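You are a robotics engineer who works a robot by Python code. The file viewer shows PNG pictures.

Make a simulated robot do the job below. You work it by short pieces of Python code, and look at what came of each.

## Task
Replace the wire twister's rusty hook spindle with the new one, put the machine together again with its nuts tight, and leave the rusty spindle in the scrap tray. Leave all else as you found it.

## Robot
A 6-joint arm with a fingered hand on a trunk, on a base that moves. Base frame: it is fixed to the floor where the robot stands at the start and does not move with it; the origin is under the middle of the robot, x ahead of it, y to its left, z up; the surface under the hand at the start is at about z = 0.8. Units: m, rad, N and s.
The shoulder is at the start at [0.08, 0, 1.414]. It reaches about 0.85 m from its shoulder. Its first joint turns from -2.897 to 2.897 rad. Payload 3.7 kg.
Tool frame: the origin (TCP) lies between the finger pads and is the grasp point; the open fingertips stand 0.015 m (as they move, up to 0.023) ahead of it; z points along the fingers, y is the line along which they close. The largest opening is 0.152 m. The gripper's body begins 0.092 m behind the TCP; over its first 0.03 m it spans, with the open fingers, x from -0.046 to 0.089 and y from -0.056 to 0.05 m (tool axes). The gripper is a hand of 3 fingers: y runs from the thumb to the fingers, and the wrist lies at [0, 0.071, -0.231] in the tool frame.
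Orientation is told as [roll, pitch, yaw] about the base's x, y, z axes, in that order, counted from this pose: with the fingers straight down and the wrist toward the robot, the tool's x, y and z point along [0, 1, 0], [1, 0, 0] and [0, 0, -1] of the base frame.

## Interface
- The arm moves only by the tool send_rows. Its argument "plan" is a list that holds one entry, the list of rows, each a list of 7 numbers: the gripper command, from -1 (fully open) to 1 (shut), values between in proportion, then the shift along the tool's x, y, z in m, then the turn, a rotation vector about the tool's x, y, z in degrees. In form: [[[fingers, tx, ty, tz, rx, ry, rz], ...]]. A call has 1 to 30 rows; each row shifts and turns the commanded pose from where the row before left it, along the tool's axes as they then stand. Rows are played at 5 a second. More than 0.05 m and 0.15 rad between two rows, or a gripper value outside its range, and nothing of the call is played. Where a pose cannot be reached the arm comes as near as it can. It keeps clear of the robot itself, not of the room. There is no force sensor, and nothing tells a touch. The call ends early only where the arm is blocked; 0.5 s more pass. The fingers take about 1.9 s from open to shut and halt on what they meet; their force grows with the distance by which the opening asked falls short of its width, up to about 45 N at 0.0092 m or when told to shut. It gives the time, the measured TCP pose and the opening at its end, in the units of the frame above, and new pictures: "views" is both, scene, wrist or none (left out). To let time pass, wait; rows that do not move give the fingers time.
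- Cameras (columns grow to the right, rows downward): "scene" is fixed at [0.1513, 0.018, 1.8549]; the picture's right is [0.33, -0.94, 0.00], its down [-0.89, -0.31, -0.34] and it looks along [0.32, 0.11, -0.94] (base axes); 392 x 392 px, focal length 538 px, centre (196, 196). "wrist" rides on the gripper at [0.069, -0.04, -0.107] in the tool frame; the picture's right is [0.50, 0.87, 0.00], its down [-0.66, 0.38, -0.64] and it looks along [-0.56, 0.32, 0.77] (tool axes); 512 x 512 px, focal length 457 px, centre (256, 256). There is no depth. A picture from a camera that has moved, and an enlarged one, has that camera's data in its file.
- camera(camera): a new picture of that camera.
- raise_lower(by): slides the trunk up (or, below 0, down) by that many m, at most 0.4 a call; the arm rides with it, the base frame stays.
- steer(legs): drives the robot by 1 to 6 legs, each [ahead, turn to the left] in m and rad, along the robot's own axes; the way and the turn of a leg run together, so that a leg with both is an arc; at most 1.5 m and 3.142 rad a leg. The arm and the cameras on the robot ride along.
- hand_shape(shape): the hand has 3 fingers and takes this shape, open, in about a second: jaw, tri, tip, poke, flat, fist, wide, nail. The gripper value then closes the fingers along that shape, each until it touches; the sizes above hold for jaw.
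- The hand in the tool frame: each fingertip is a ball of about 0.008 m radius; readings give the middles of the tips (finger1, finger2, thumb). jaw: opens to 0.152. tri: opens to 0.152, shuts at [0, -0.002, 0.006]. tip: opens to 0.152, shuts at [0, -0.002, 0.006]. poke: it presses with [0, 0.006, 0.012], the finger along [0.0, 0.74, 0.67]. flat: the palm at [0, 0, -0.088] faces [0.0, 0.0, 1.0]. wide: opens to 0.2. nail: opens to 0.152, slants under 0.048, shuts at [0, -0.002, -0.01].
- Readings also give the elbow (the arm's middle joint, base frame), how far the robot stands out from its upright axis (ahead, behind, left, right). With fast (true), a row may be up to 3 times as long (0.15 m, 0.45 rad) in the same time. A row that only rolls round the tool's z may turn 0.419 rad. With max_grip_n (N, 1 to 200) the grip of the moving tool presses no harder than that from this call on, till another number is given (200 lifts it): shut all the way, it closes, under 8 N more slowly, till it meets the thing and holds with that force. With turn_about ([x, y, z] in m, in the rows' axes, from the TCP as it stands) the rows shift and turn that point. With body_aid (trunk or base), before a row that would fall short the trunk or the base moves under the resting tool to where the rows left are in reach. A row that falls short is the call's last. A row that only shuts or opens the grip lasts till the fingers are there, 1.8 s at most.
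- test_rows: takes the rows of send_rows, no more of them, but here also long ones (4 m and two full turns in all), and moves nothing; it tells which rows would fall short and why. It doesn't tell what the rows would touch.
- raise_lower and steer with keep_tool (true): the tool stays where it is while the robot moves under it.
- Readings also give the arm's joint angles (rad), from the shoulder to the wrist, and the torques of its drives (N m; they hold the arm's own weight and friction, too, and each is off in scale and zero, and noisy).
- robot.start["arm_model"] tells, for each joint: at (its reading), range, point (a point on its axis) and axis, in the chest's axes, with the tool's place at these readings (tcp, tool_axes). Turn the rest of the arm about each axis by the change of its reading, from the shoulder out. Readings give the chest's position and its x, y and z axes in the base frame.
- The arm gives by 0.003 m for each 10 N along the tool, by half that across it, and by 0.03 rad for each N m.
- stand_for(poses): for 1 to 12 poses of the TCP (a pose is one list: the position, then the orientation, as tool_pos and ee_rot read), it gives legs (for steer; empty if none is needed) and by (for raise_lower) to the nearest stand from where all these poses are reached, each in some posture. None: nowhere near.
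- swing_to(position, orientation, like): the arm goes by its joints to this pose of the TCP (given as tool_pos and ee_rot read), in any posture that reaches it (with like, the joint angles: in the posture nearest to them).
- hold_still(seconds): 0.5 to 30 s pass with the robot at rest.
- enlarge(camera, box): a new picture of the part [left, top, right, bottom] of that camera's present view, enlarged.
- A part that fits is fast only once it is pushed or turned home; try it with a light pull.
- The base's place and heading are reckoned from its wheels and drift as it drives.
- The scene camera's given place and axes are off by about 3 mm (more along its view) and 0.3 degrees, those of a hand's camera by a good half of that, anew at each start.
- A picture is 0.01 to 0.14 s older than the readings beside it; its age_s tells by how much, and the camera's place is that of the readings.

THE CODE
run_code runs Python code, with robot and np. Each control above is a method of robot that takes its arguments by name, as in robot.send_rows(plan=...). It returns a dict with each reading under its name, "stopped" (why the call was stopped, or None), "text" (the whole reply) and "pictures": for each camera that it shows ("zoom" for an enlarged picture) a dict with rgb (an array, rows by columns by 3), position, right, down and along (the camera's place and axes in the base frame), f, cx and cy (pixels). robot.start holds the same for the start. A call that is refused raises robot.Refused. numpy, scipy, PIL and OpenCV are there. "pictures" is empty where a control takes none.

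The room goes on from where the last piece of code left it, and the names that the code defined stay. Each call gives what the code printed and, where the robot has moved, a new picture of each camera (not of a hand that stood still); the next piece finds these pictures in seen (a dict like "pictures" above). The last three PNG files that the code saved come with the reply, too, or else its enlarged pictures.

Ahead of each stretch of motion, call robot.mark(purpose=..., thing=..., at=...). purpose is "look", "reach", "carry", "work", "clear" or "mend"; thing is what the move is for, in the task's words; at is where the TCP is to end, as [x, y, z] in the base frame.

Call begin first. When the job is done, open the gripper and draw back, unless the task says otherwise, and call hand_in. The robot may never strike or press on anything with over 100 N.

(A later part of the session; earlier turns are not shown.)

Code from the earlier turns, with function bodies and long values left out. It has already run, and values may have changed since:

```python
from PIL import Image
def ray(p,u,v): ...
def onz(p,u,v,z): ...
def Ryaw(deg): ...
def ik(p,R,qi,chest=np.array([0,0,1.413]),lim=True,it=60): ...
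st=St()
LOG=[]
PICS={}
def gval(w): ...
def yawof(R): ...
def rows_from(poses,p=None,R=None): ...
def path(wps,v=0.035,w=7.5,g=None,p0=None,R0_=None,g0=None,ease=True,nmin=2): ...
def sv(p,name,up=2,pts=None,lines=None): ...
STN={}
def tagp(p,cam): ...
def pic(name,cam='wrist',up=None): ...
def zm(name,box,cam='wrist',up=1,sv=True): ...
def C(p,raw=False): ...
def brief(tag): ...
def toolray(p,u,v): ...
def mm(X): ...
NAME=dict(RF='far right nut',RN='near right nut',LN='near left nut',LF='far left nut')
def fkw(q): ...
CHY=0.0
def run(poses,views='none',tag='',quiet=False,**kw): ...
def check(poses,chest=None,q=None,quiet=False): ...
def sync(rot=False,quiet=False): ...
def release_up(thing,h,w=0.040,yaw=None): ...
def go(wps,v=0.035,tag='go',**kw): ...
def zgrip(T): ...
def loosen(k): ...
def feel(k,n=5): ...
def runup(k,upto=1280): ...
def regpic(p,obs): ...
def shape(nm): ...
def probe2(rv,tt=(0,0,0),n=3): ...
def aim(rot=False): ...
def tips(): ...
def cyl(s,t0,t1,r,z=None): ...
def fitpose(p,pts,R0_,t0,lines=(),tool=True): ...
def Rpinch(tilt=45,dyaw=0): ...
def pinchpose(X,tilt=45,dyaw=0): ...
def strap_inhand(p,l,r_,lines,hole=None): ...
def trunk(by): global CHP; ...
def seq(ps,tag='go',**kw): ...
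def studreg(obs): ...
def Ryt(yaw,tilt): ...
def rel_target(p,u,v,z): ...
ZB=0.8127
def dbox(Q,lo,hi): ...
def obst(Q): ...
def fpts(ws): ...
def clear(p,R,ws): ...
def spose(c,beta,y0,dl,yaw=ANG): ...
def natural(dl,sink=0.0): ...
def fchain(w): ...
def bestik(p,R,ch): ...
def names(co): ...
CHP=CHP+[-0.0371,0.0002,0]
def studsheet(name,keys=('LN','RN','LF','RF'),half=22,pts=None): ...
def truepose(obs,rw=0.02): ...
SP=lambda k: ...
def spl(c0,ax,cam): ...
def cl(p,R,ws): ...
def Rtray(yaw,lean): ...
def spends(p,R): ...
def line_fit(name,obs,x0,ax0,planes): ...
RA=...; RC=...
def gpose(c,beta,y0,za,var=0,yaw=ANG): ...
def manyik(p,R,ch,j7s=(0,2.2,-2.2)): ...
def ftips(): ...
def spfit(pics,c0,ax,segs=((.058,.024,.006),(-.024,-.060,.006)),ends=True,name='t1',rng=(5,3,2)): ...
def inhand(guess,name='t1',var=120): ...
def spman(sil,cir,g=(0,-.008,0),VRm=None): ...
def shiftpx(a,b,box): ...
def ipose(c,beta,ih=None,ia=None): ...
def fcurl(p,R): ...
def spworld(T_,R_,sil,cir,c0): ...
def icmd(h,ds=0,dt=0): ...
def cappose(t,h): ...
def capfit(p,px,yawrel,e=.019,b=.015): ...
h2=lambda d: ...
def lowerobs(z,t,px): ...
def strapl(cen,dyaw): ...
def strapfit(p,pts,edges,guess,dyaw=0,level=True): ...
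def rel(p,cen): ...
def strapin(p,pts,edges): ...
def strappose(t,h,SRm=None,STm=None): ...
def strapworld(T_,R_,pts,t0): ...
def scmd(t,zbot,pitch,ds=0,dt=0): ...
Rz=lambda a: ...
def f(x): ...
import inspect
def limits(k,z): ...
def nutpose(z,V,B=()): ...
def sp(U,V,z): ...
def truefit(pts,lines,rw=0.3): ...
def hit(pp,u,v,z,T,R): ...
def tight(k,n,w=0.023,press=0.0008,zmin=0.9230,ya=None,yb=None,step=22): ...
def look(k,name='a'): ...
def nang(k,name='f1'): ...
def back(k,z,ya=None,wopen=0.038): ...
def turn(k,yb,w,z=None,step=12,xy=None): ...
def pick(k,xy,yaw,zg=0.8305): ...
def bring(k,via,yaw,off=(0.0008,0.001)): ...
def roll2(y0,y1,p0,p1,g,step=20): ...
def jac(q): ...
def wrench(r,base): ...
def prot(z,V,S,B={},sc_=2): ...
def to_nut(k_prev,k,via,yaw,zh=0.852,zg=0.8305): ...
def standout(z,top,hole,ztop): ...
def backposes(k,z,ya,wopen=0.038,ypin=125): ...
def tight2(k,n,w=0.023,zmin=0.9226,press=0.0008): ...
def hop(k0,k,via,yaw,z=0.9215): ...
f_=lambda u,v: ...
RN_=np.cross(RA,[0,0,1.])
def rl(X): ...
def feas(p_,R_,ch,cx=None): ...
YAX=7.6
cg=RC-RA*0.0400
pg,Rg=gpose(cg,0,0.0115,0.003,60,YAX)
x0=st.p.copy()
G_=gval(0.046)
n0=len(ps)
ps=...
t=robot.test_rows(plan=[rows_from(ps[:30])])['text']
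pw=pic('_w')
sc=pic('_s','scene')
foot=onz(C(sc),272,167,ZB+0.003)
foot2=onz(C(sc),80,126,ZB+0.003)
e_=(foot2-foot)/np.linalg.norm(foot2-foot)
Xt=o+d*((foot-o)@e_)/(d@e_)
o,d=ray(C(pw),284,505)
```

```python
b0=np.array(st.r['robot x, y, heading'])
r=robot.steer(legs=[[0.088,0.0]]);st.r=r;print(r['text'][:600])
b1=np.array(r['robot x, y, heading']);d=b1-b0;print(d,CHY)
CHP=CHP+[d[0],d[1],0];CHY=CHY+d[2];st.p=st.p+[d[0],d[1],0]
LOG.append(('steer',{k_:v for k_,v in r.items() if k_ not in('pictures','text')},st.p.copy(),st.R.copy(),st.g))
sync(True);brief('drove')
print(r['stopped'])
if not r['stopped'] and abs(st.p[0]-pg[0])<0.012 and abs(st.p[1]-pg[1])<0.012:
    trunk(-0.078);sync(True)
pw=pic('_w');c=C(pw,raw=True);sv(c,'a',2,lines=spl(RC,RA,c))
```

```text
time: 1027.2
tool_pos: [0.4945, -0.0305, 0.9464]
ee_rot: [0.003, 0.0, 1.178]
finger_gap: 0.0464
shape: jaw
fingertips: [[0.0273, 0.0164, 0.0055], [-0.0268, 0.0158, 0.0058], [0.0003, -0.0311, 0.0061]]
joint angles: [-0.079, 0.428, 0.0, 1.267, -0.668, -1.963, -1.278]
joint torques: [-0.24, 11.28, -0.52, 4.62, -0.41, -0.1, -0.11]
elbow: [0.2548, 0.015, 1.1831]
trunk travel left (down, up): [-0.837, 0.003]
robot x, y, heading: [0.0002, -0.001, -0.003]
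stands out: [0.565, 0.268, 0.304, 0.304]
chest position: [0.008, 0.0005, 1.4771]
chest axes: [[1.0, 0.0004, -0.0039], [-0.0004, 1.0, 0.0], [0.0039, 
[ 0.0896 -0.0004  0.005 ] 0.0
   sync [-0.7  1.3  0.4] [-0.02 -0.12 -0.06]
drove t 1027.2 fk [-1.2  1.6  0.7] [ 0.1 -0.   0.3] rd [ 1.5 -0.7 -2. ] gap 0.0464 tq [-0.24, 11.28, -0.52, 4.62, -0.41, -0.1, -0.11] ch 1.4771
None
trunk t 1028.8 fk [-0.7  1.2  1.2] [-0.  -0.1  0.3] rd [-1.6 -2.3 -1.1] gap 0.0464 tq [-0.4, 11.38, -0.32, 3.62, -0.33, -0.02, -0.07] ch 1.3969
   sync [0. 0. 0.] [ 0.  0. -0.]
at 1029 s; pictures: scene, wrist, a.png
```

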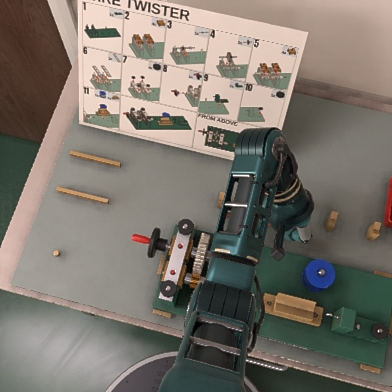

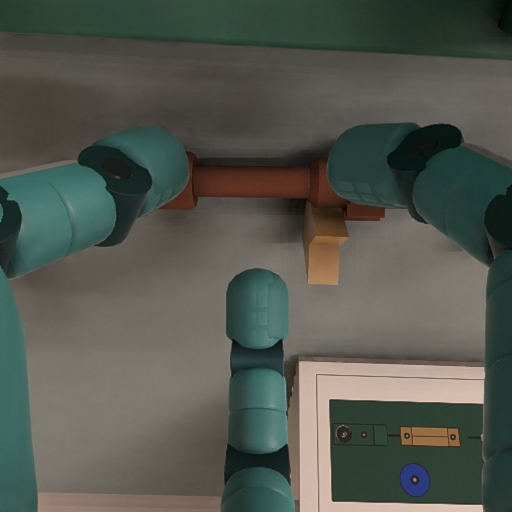

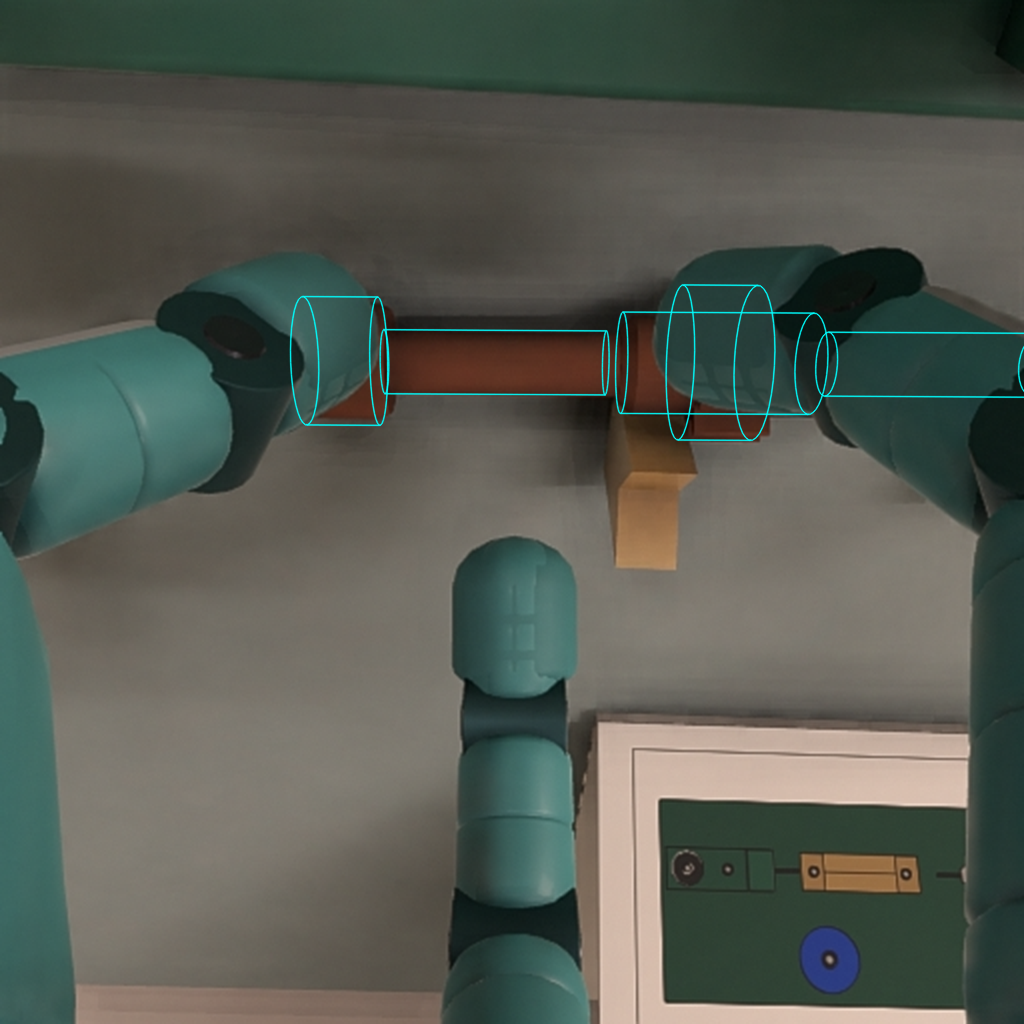

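```python
CHY=0.0;brief('now');print(st.p)
zj=zm('a',[170,110,350,290],'wrist',2)
```

```text
now t 1028.8 fk [-0.8 -1.3  1.2] [-0.  -0.1  0. ] rd [-1.6 -2.3 -1.1] gap 0.0464 tq [-0.4, 11.38, -0.32, 3.62, -0.33, -0.02, -0.07] ch 1.3969
[ 0.493  -0.0298  0.8704]
at 1029 s; pictures: a.png
```

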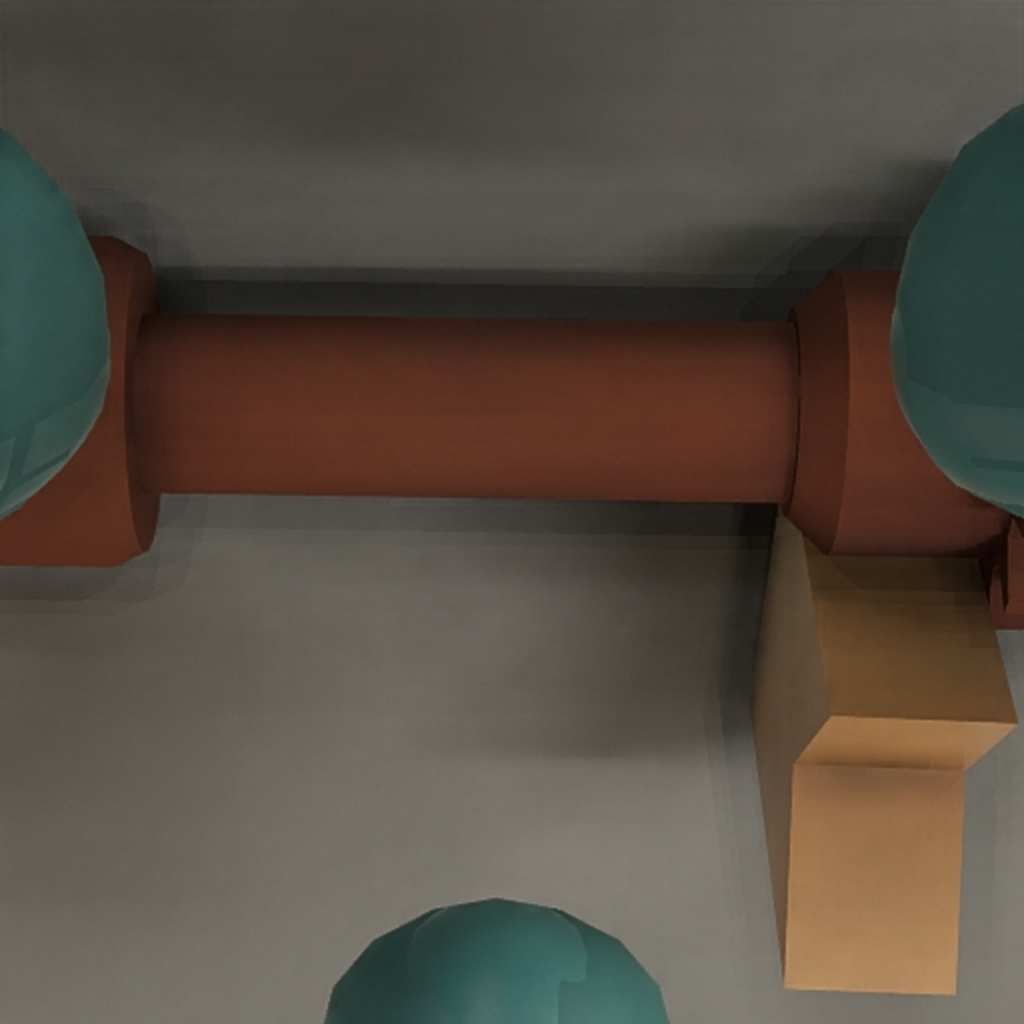

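```python
c=C(zj,raw=True);S_=STN[zj['stn']]
A_=onz(c,148/2,403.5/2,0.8243+0.0008);B_=onz(c,785/2,412/2,0.8259+0.0008)
print(A_,B_,np.linalg.norm(A_-B_),'axis yaw',np.degrees(np.arctan2(*(B_-A_)[1::-1]))-90,'stn',S_[0])
mid=(A_+B_)/2;print('mid-TCP along,lateral',((mid-S_[0])@RA*1000).round(1),((mid-S_[0])@RN_*1000).round(1))
o=c['position'];print('dia',178/2/c['f']*((mid-o)@c['along'])*1000)
print('rest top corners',[((onz(c,u/2,v/2,0.8468)-mid)@np.array([RA,RN_]).T*1000).round(1) for u,v in [(830,716),(785,989)]])
```

```text
[ 0.5066 -0.0526  0.8251] [ 0.5006 -0.0104  0.8267] 0.042664235035139594 axis yaw 8.104235136551296 stn [ 0.4921 -0.031   0.8712]
mid-TCP along,lateral -2.1 11.4
dia 11.909484834928504
rest top corners [array([23.2,  9.8]), array([22.1, 33.7])]
at 1029 s; pictures: none, as the robot has not moved
```

```python
xy=st.p[:2].copy();R_=st.R.copy()
ps=[(np.array([*xy,z]),R_,st.g) for z in (0.863,0.851,0.840,0.833,0.8295)]
seq(ps,'down');sync()
zj=zm('a',[130,110,390,370],'wrist',2)
```

```text
check: n 5 worst 0.0 margin 0.07 max dq 0.05 end q [-0.08  0.45  0.    1.07 -0.63 -1.83 -1.17]
down t 1030.2 fk [-0.3 -1.2  0.5] [-0.  -0.1 -0. ] rd [-0.6 -0.6 -1.3] gap 0.0464 tq [-0.17, 10.85, -0.5, 3.84, -0.37, 0.02, -0.08] ch 1.3986
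   sync [ 0.  -0.1 -0.1]
at 1030 s; pictures: scene, wrist, a.png
```

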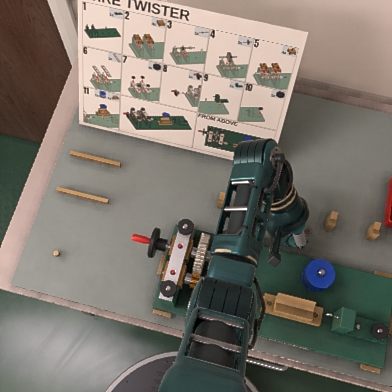

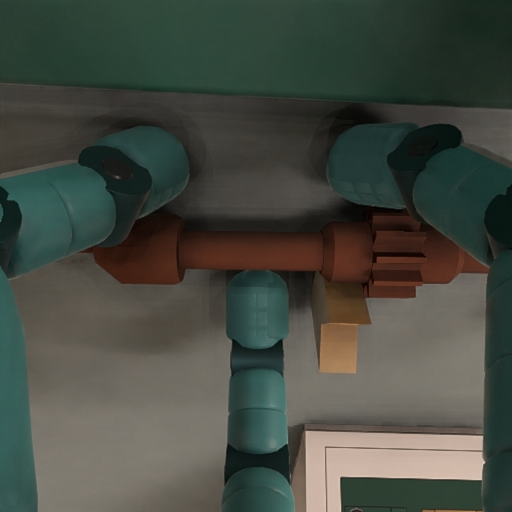

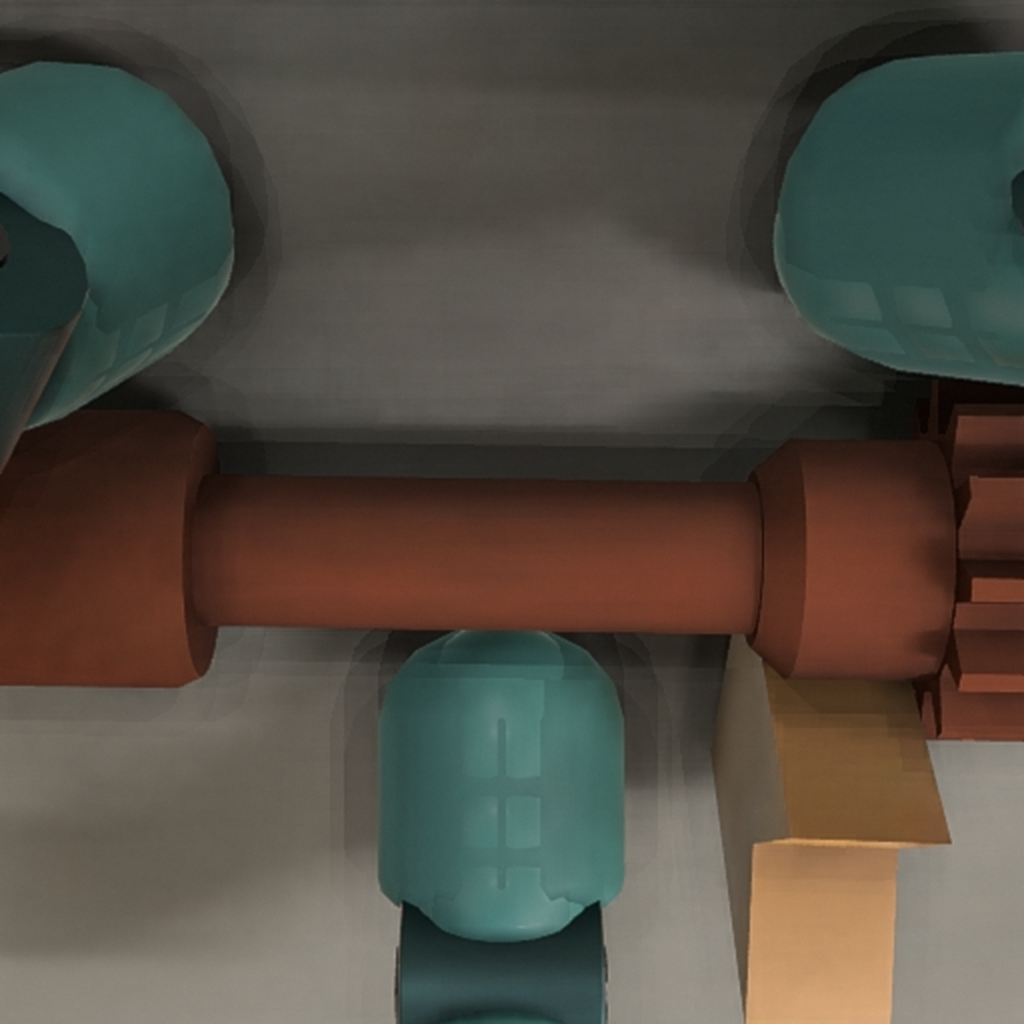

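```python
def inhand_bar(z,a,b,L=0.0427,dia=None):
    """a,b: journal ends (2x px). returns along, lateral, z of the middle in the tool"""
    Rb=Ryaw(YAX).T@Ryaw(YAX+60)
    o,da=toolray(z,a[0]/2,a[1]/2);o,db=toolray(z,b[0]/2,b[1]/2);da=da/da[2];db=db/db[2]
    t=L/np.linalg.norm(da-db);m=o+t*(da+db)/2;print('by length',(Rb@m*1000).round(1))
    for zz in (0.002,0.004,0.006): print('  at z',zz,(Rb@(o+(zz-o[2])*(da+db)/2)*1000).round(1))
inhand_bar(zj,(204,550),(752,559))
```

```text
by length [-1.8 10.   2.4]
  at z 0.002 [-1.8  9.7  2. ]
  at z 0.004 [-1.8 11.3  4. ]
  at z 0.006 [-1.9 13.   6. ]
at 1030 s; pictures: none, as the robot has not moved
```

```python
x0=st.p.copy()
ps=[(x0+RN_*d+[0,0,dz],R_,gval(w)) for d,dz,w in [(0.0015,0,0.040),(0.0035,-0.0004,0.033),(0.005,-0.001,0.027)]]
ps+=[(x0+RN_*0.005+[0,0,-0.0013],R_,gval(0.021)),(x0+RN_*0.005+[0,0,-0.0013],R_,gval(0.010))]
seq(ps,'grip',max_grip_n=22);sync();tips()
zj=zm('a',[130,110,390,370],'wrist',2)
```

```text
check: n 5 worst 0.0 margin 0.183 max dq 0.02 end q [-0.08  0.47  0.    1.03 -0.63 -1.81 -1.15]
grip t 1032.1 fk [-0.9 -1.6  1.4] [-0.1 -0.1  0. ] rd [-1.3 -0.7 -0.5] gap 0.0214 tq [0.03, 11.71, -0.32, 3.81, -0.44, -0.14, -0.15] ch 1.3987
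   sync [ 0.1  0.1 -0.1] 
   tips rho [ 6.  18.5  8.1] ang [ 30. 150. -91.] z [-0.3  4.8  0.7]
at 1032 s; pictures: scene, wrist, a.png
```

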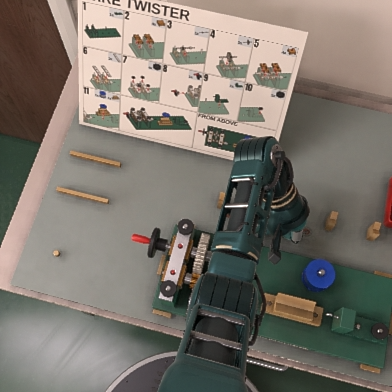

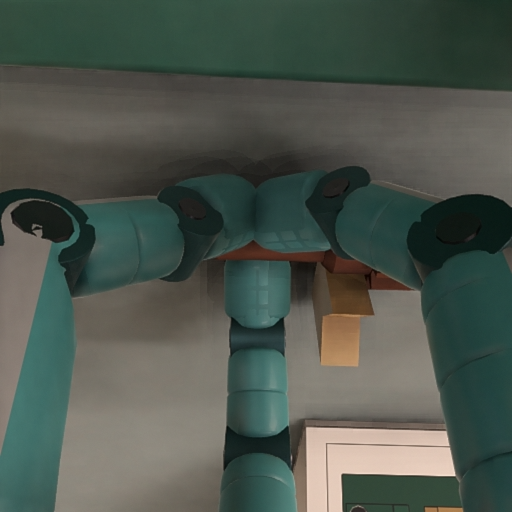

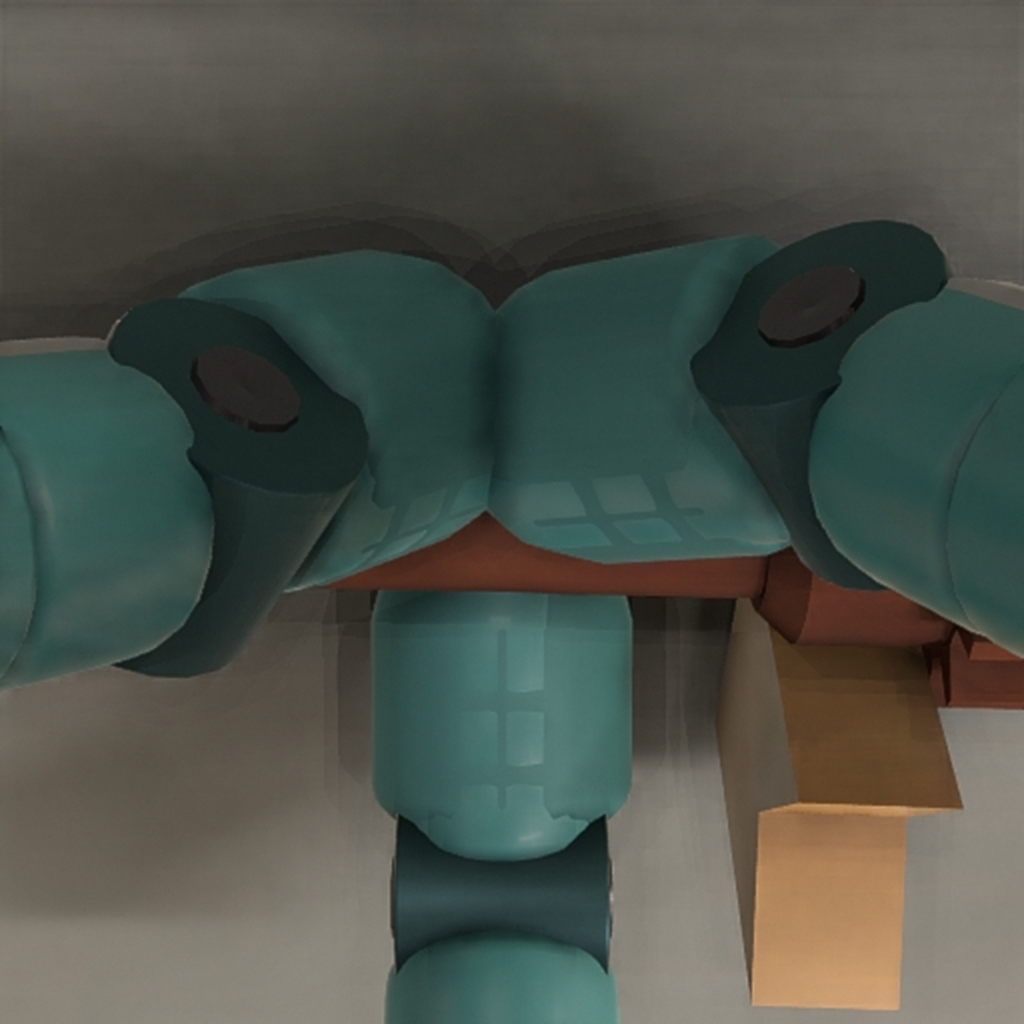

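```python
robot.mark(purpose='carry',thing='rusty spindle',at=[0.63,-0.345,0.833])
x0=st.p.copy()
ps=[(x0-RN_*d+[0,0,dz],R_,st.g) for d,dz in [(0.001,0.002),(0.003,0.006),(0.005,0.010)]]
seq(ps,'lift',max_grip_n=16);ftips()
zj2=zm('a',[130,110,450,430],'wrist',2)
zs2=zm('b',[210,175,320,255],'scene',1)
```

```text
check: n 3 worst 0.0 margin 0.15 max dq 0.03 end q [-0.08  0.44  0.    1.12 -0.64 -1.86 -1.19]
lift t 1033.2 fk [-2.1 -1.5 -0.3] [-0.1  0.  -0. ] rd [-0.7 -0.7 -1.3] gap 0.0189 tq [-0.17, 12.86, -0.5, 4.16, -0.54, -0.16, -0.08] ch 1.3986
   rho [ 6.8 19.   8.1] z [1.6 4.9 0.3] ang [ 25. 152. -89.]
at 1033 s; pictures: scene, wrist, a.png, b.png
```

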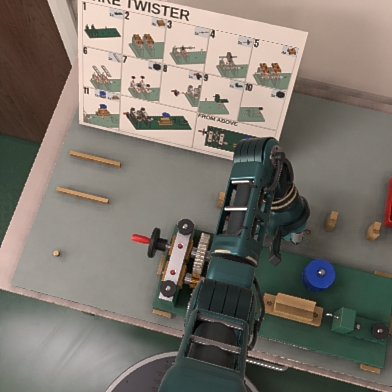

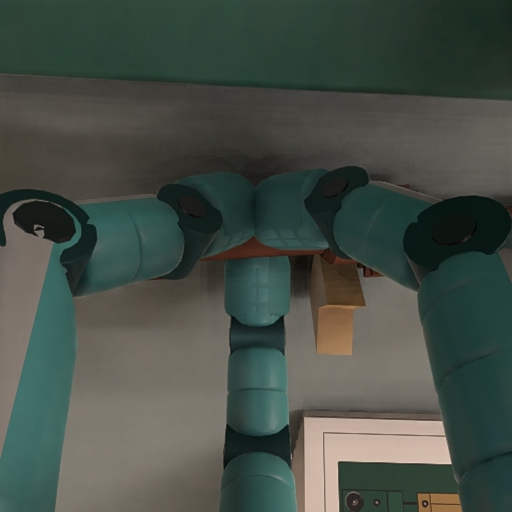

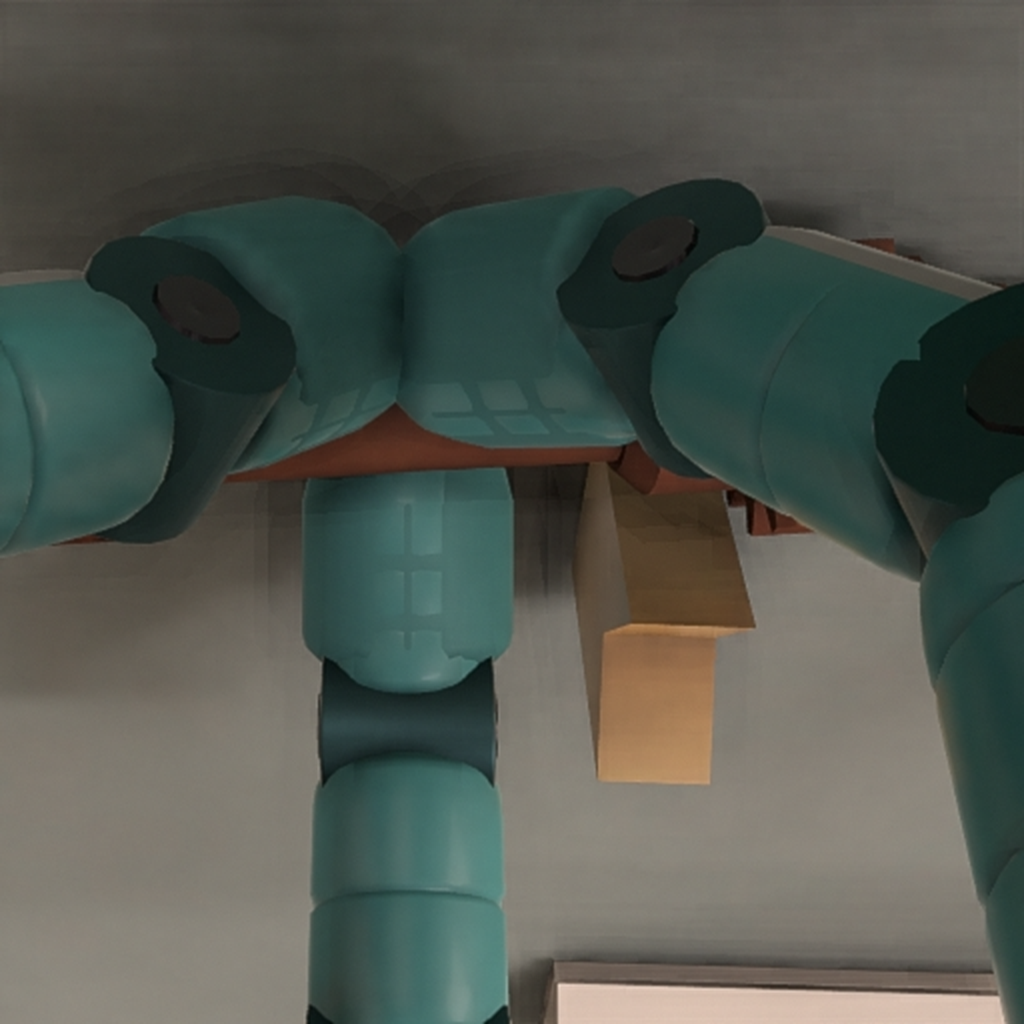

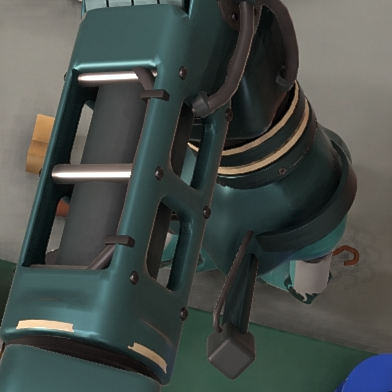

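```python
sync(quiet=True)
base=x0.copy()   # aim when it was gripped on the bench
robot.mark(purpose='mend',thing='rusty spindle',at=list(base-RN_*0.008-RA*0.038))
ps=[(base-RN_*d-RA*a+[0,0,dz],R_,st.g) for d,a,dz in [(0.0075,0.001,0.007),(0.0085,0.006,0.005),(0.0085,0.018,0.0045),(0.0085,0.030,0.0045),(0.0085,0.037,0.003),(0.0085,0.038,0.001)]]
e=base-RN_*0.0085-RA*0.038
ps+=[(e+[0,0,0.001],R_,gval(0.030)),(e-RN_*0.002+[0,0,0.002],R_,gval(0.040)),(e-RN_*0.0035+[0,0,0.004],R_,gval(0.046))]
ps+=[(e-RN_*0.0035+[0,0,0.016],R_,gval(0.046)),(e-RN_*0.002+RA*0.004+[0,0,0.030],R_,gval(0.046)),(e+RA*0.02+[0,0,0.037],R_,gval(0.046)),(e+RN_*0.001+RA*0.036+[0,0,0.036],R_,gval(0.046)),(e+RN_*0.001+RA*0.040+[0,0,0.035],R_,gval(0.046))]
seq(ps,'slide');sync();tips()
zj=zm('a',[80,60,440,420],'wrist',2)
```

```text
check: n 14 worst 0.0 margin 0.063 max dq 0.06 end q [-0.09  0.43  0.    1.24 -0.66 -1.94 -1.25]
slide t 1036.9 fk [-1.6 -1.2  1.7] [-0.1 -0.1 -0. ] rd [-1.7 -1.2 -0.6] gap 0.0447 tq [0.22, 12.18, -0.87, 4.43, -0.32, 0.02, -0.18] ch 1.3986
   sync [ 0.  -0.1 -0. ] 
   tips rho [32.2 31.3 30.9] ang [ 30. 149. -90.] z [6.  5.8 6.7]
at 1037 s; pictures: scene, wrist, a.png
```

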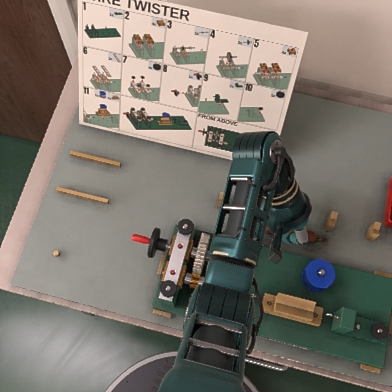

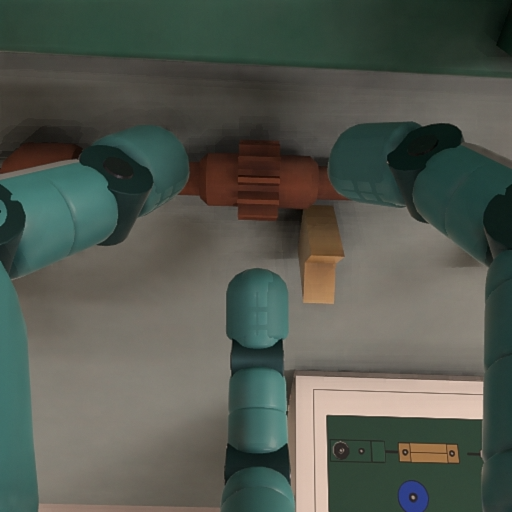

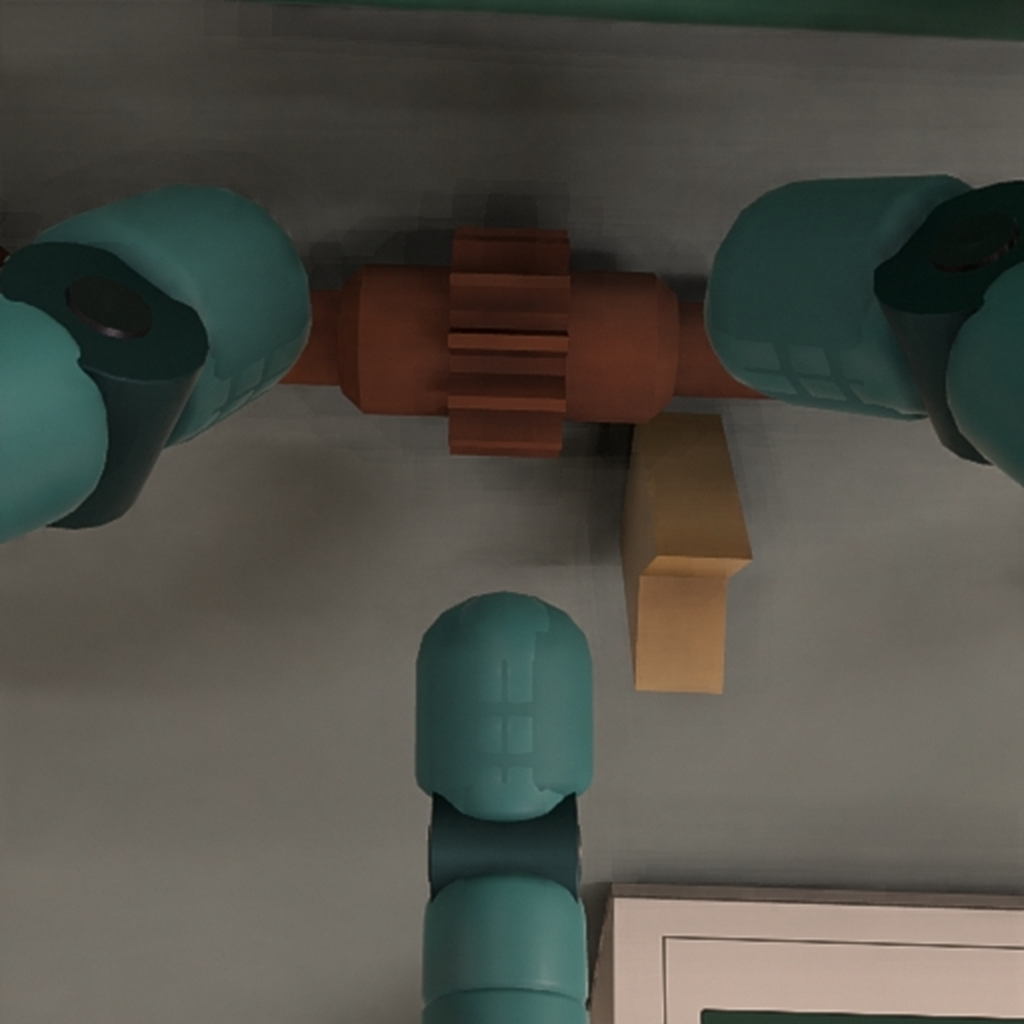

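```python
c=C(zj,raw=True);S_=STN[zj['stn']]
A_=onz(c,320/2,337/2,0.8257+0.0008);B_=onz(c,695/2,350/2,0.8277+0.0008);Pn=onz(c,509/2,343/2,0.8267+0.0008)
print('axis yaw',np.degrees(np.arctan2(*(B_-A_)[1::-1]))-90,'stn',S_[0],'aim',st.p,'pinion',Pn)
print('pinion-TCP along,lateral',((Pn-S_[0])@RA*1000).round(1),((Pn-S_[0])@RN_*1000).round(1))
print('rest',[((onz(c,u/2,v/2,0.8468)-S_[0])@np.array([RA,RN_]).T*1000).round(1) for u,v in [(657,556),(637,689)]],'plate edge',((onz(c,600/2,22/2,0.8288)-S_[0])@RN_*1000).round(1))
for tag,r,p_,R_g,g_ in LOG:
    if 480<r['time']<520: print(tag,r['time'],p_.round(4),round((1-g_)*0.076,4),r['finger_gap'],r['fingertips'])
```

```text
axis yaw 6.851017812884834 stn [ 0.4889 -0.0293  0.8642] aim [ 0.4905 -0.0282  0.863 ] pinion [ 0.4945 -0.028   0.8275]
pinion-TCP along,lateral 0.5 5.7
rest [array([18.9, 24.5]), array([18. , 48.1])] plate edge -34.0
go 483.9 [0.3187 0.0764 0.9302] 0.047 0.0457 [[0.0268, 0.0173, 0.0051], [-0.0272, 0.0156, 0.0059], [0.0001, -0.0312, 0.0058]]
go 485.2 [0.3309 0.0792 0.8922] 0.047 0.0457 [[0.0268, 0.0173, 0.0051], [-0.0272, 0.0156, 0.0059], [0.0001, -0.0312, 0.0058]]
grip 487.0 [0.3309 0.0792 0.892 ] 0.029 0.0283 [[0.0116, 0.0073, 0.0032], [-0.0126, 0.007, 0.0033], [0.0002, -0.024, 0.006]]
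lift 488.3 [0.3309 0.0793 0.9029] 0.029 0.0275 [[0.0193, 0.011, 0.006], [-0.0207, 0.011, 0.0064], [-0.0005, -0.0237, 0.0072]]
deeper 489.7 [0.3363 0.0802 0.8935] 0.051 0.0501 [[0.0297, 0.016, 0.0057], [-0.0296, 0.017, 0.0057], [-0.0001, -0.0346, 0.0063]]
grip 491.7 [0.3363 0.0802 0.8936] 0.019 0.035 [[0.0111, 0.0068, 0.0009], [-0.0102, 0.006, -0.0003], [-0.0001, -0.0248, 0.0051]]
lift 493.0 [0.3363 0.0801 0.9046] 0.019 0.0343 [[0.0111, 0.0068, 0.0009], [-0.0092, 0.0055, 0.0011], [-0.0001, -0.0248, 0.0051]]
carry 499.3 [ 0.535 -0.24   0.985] 0.019 0.0185 [[0.0151, 0.0093, 0.0055], [-0.0145, 0.0084, 0.0061], [0.0005, -0.0178, 0.0056]]
go 505.8 [ 0.4986 -0.0262  0.99  ] 0.042 0.0405 [[0.0254, 0.0141, 0.0064], [-0.0253, 0.0142, 0.0069], [0.0, -0.0293, 0.0057]]
go 508.0 [0.5225 0.0421 0.992 ] 0.042 0.0405 [[0.0254, 0.0141, 0.0064], [-0.0253, 0.0142, 0.0069], [0.0, -0.0293, 0.0057]]
trunk 509.8 [0.5225 0.0421 0.887 ] 0.042 0.0405 [[0.0254, 0.0141, 0.0064], [-0.0253, 0.0142, 0.0069], [0.0, -0.0293, 0.0057]]
go 511.1 [0.5247 0.0435 0.8467] 0.042 0.0405 [[0.0254, 0.0141, 0.0064], [-0.0253, 0.0142, 0.0069], [0.0, -0.0293, 0.0057]]
grip 512.7 [0.5247 0.0435 0.8469] 0.019 0.0304 [[0.0208, 0.0121, 0.0047], [-0.011, 0.0064, 0.0012], [0.0003, -0.0122, 0.0009]]
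at 1037 s; pictures: none, as the robot has not moved
```

```python
xy=(st.p+RN_*0.0013+RA*0.0003)[:2]
robot.mark(purpose='reach',thing='rusty spindle',at=[*xy,0.8282])
ps=[(np.array([*xy,z]),R_,gval(w)) for z,w in [(0.856,0.046),(0.846,0.046),(0.837,0.046),(0.8315,0.046),(0.8285,0.044),(0.8279,0.036),(0.8279,0.019)]]
seq(ps,'grip',max_grip_n=24);sync();tips()
zj=zm('a',[110,90,410,390],'wrist',2)
```

```text
check: n 7 worst 0.0 margin 0.086 max dq 0.05 end q [-0.09  0.45  0.    1.07 -0.63 -1.83 -1.16]
grip t 1039.9 fk [-1. -2.  1.] [-0.  0.  0.] rd [-0.4 -1.9 -1. ] gap 0.0323 tq [0.23, 12.57, -0.39, 4.32, -0.6, -0.25, -0.07] ch 1.3986
   sync [0.1 0.  0. ] 
   tips rho [12.5 24.2 14.1] ang [ 28. 150. -90.] z [1. 5. 1.]
at 1040 s; pictures: scene, wrist, a.png
```

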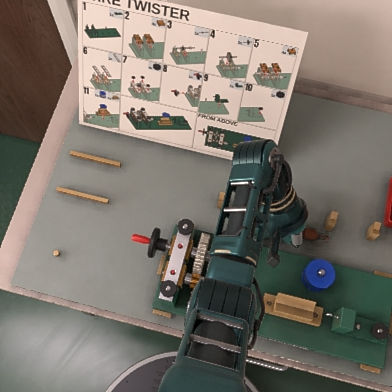

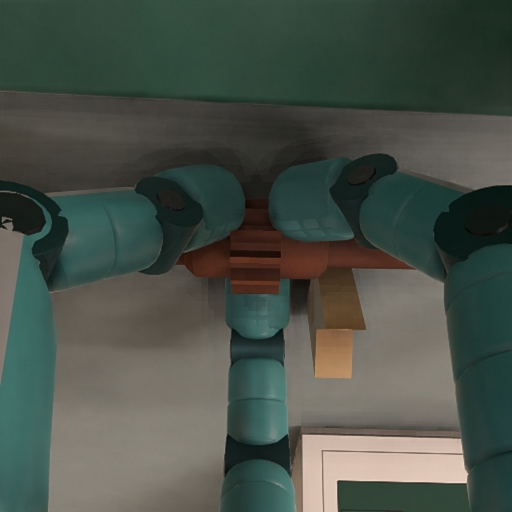

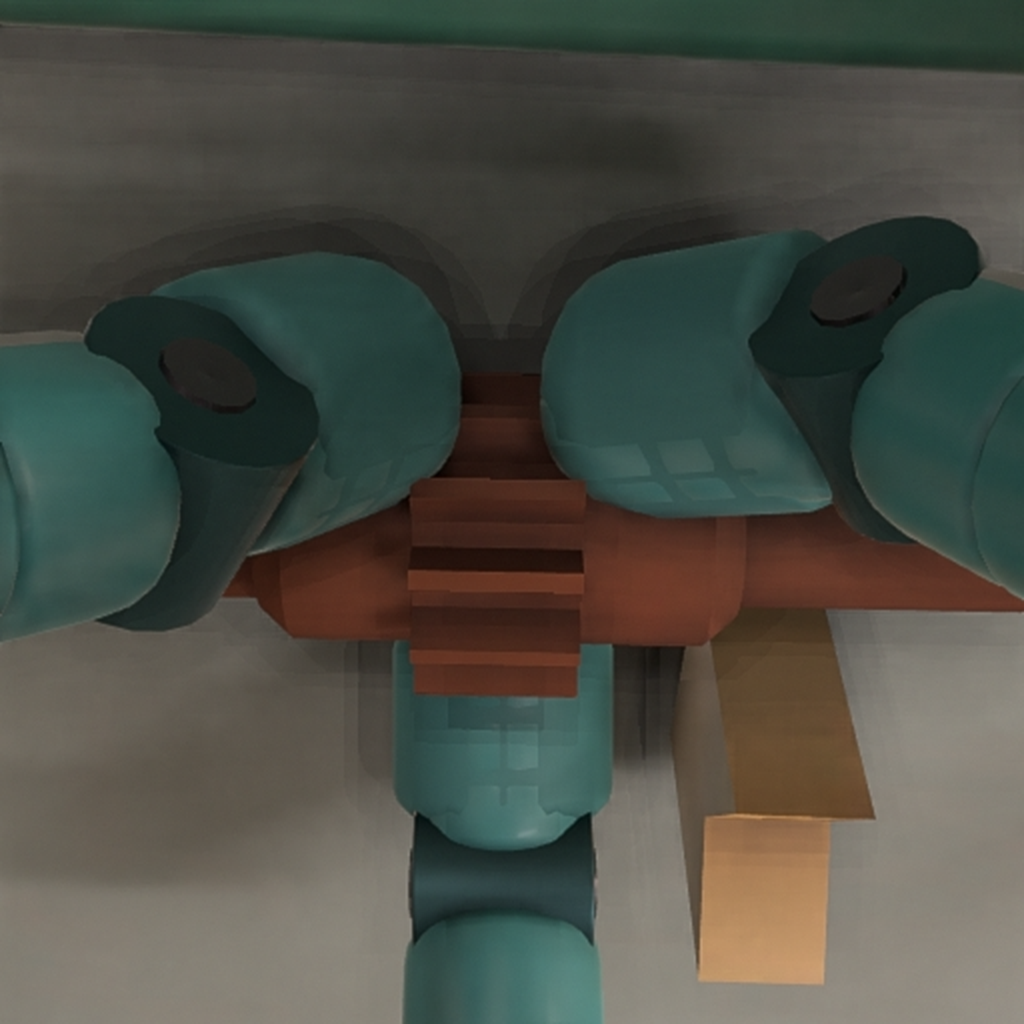

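```python
inhand_bar(zj,(255,530),(745,542),L=0.042)
cand=[(n_,v) for n_,v in list(PICS.items())+[(n_,v) for n_,v in globals().items() if isinstance(v,dict) and 'rgb' in v] if v.get('stn') is not None and v.get('cam')=='wrist' and STN[v['stn']][0][1]<-0.1]
print([(n_,round(v['f']),STN[v['stn']][0].round(3)) for n_,v in cand])
if cand: Image.fromarray(cand[0][1]['rgb']).resize((1024,1024),Image.BICUBIC).save('b.png')
zT=zm('c',[362,170,392,240],'scene',2)
```

```text
by length [-0.3  5.  -2. ]
  at z 0.002 [-0.2  8.2  2. ]
  at z 0.004 [-0.2  9.8  4. ]
  at z 0.006 [-0.2 11.4  6. ]
[('N11', 457, array([ 0.533, -0.241,  0.985])), ('X3', 1560, array([ 0.533, -0.241,  0.985]))]
at 1040 s; pictures: b.png, c.png
```

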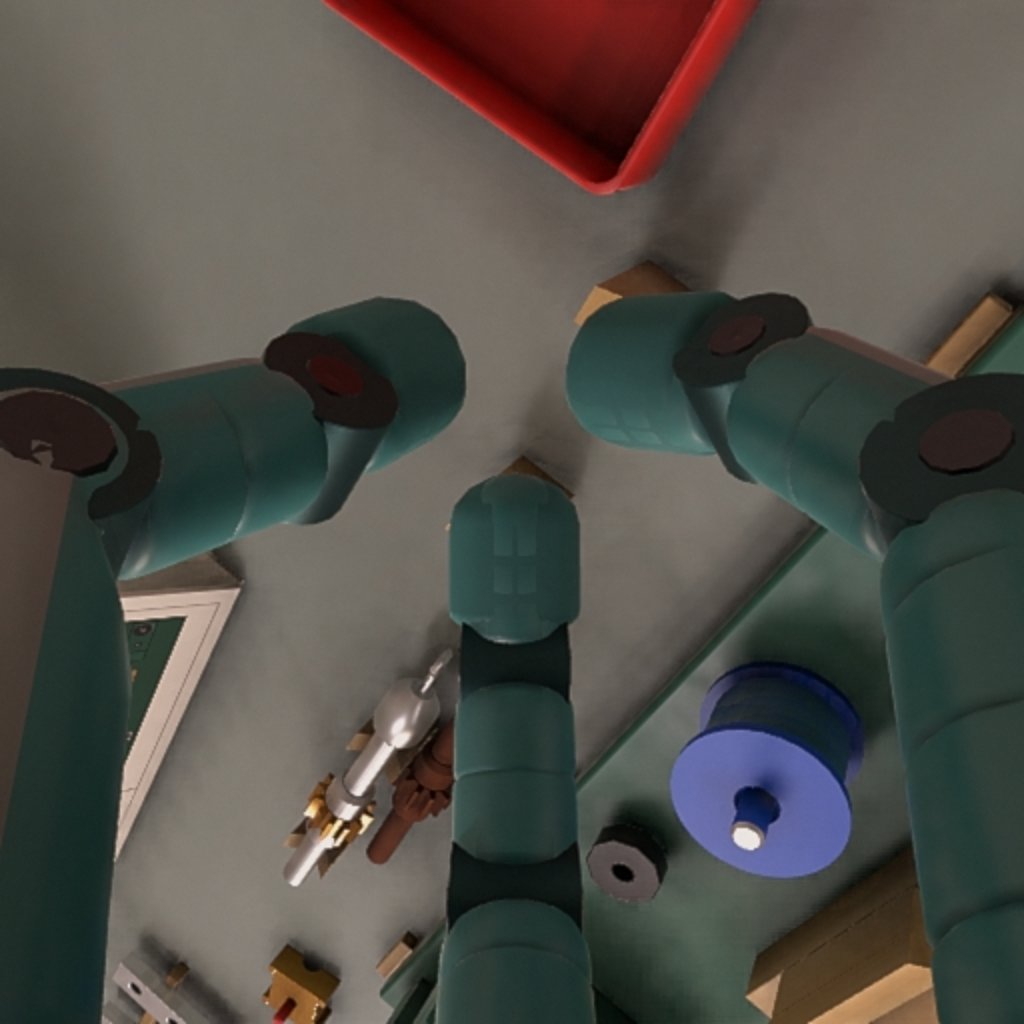

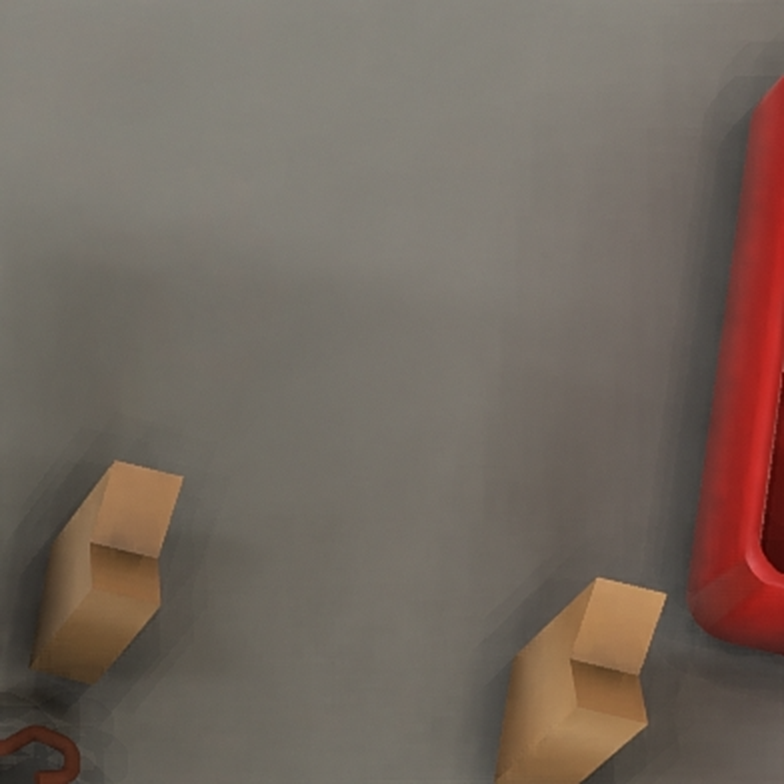

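```python
def gp(c_,b_,yaw=YAX): return gpose(c_,b_,0.0065,0.0,60,yaw)
c0=st.p+RN_*0.0065
TP=np.array([0.6376,-0.3074,0.834])
robot.mark(purpose='carry',thing='rusty spindle',at=list(gp(TP,22,6.6)[0]))
w1=gp(c0+[0,0,0.03],0);w2=gp([0.515,-0.075,0.895],8);w3=gp([0.575,-0.21,0.905],20,7)
ps=path([(w1[0],w1[1],st.g,0.012),(w2[0],w2[1],st.g,0.025),(w3[0],w3[1],st.g,0.028)],v=0.028)
print(len(ps),[feas(*w3,ch) for ch in (1.40,1.30,1.25,1.23)],[feas(*gp(TP,22,6.6),ch) for ch in (1.26,1.25,1.24,1.22)],[feas(*gp(TP+[0,0,.055],22,6.6),ch) for ch in (1.26,1.24,1.22)])
seq(ps,'carry');ftips()
pw=pic('_w')
```

```text
12 ['1.24/0.50', '1.51/0.21', '1.59/0.09', '1.61/0.04'] ['0.76/0.67', '0.80/0.64', '0.84/0.60', '0.90/0.54'] ['0.94/0.50', '0.99/0.45', '1.02/0.40']
  check: n 12 worst 0.0 margin 0.07 max dq 0.11 end q [ 0.34  0.51  0.    1.24 -0.54 -1.51 -1.44]
carry t 1042.9 fk [-2.  -1.8  2.4] [0.  0.2 0.2] rd [-2.7 -2.4 -0.2] gap 0.0319 tq [-0.61, 13.32, -0.33, 5.89, -0.56, 0.47, 0.08] ch 1.3986
   rho [12.9 23.7 13. ] z [1.1 4.5 0.7] ang [ 30. 149. -91.]
at 1043 s; pictures: scene, wrist
```

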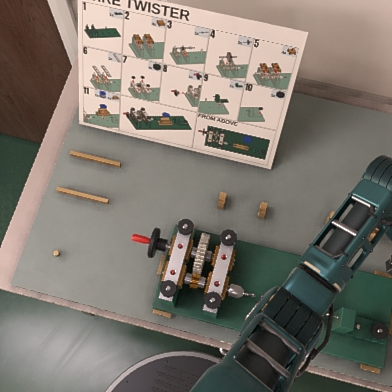

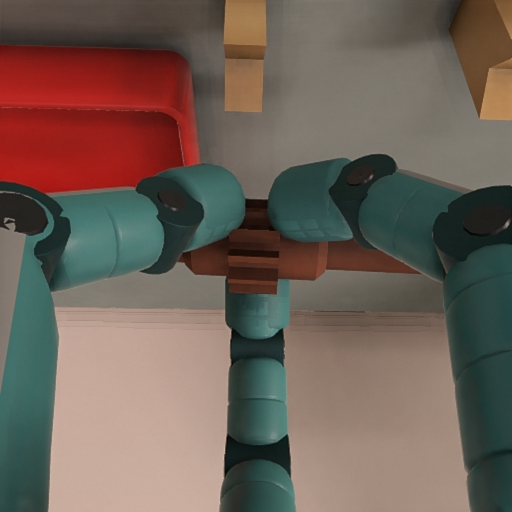

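```python
c=C(pw,raw=True)
K0=onz(c,183,113,0.8498);K1=onz(c,2,107,0.8498);print('inner corner',K0,'along rim',K1,np.degrees(np.arctan2(*(K0-K1)[1::-1]))-90,'foot',onz(c,150,49,ZB+.001))
print([feas(*gp(TP,22,6.6),ch) for ch in (1.30,1.28)])
```

```text
inner corner [ 0.5771 -0.2381  0.8498] along rim [ 0.5824 -0.3021  0.8498] 4.73451802427229 foot [ 0.579  -0.2541  0.8137]
['0.51/0.85', '0.66/0.75']
at 1043 s; pictures: none, as the robot has not moved
```

```python
r=robot.raise_lower(by=-0.14,keep_tool=True);st.r=r;print(r['stopped'],r['time'],r['chest position'],r['trunk travel left (down, up)'],r['finger_gap'])
CHP=CHP+[0,0,r['chest position'][2]+0.0014-CHP[2]] if abs(r['chest position'][2]+0.0014-1.26)>0.004 else CHP+[0,0,-0.14]
LOG.append(('trunk',{k_:v for k_,v in r.items() if k_ not in('pictures','text')},st.p.copy(),st.R.copy(),st.g))
sync(True);brief('kept')
assert r['finger_gap']>0.027
TP=np.array([0.6375,-0.3075,0.834]);TY=5.3
w4=gp(TP+[-0.012,0.02,0.062],20,TY);w5=gp(TP+[0,0,0.05],20,TY)
ps=path([(w4[0],w4[1]),(w5[0],w5[1],st.g,0.018)],v=0.028)
seq(ps,'over tray');ftips()
pw=pic('_w');Image.fromarray(pw['rgb']).resize((1024,1024),Image.BICUBIC).save('a.png')
```

```text
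None 1045.7 [0.0035, -0.0006, 1.2621] [-0.619, 0.221] 0.0319
   sync [-1.  -0.6  0.4] [ 0.    0.01 -0.01]
kept t 1045.7 fk [-1.8 -1.7 -1.6] [0.1 0.3 0.1] rd [ 0.2 -1.4 -0.1] gap 0.0319 tq [-0.28, 14.5, -0.6, 4.87, -0.26, 0.62, -0.04] ch 1.2621
  check: n 6 worst 0.0 margin 0.15 max dq 0.15 end q [ 0.47  0.94  0.    0.86 -0.52 -1.5  -1.54]
over tray t 1047.4 fk [-2.4 -0.6 -0.3] [-0.2  0.1  0.2] rd [-2.1 -0.7  0.8] gap 0.0312 tq [0.6, 18.11, 0.05, 5.87, -0.52, 0.67, 0.03] ch 1.2621
   rho [13.1 23.7 13. ] z [0.9 4.5 0.7] ang [ 28. 149. -91.]
at 1047 s; pictures: scene, wrist, a.png
```

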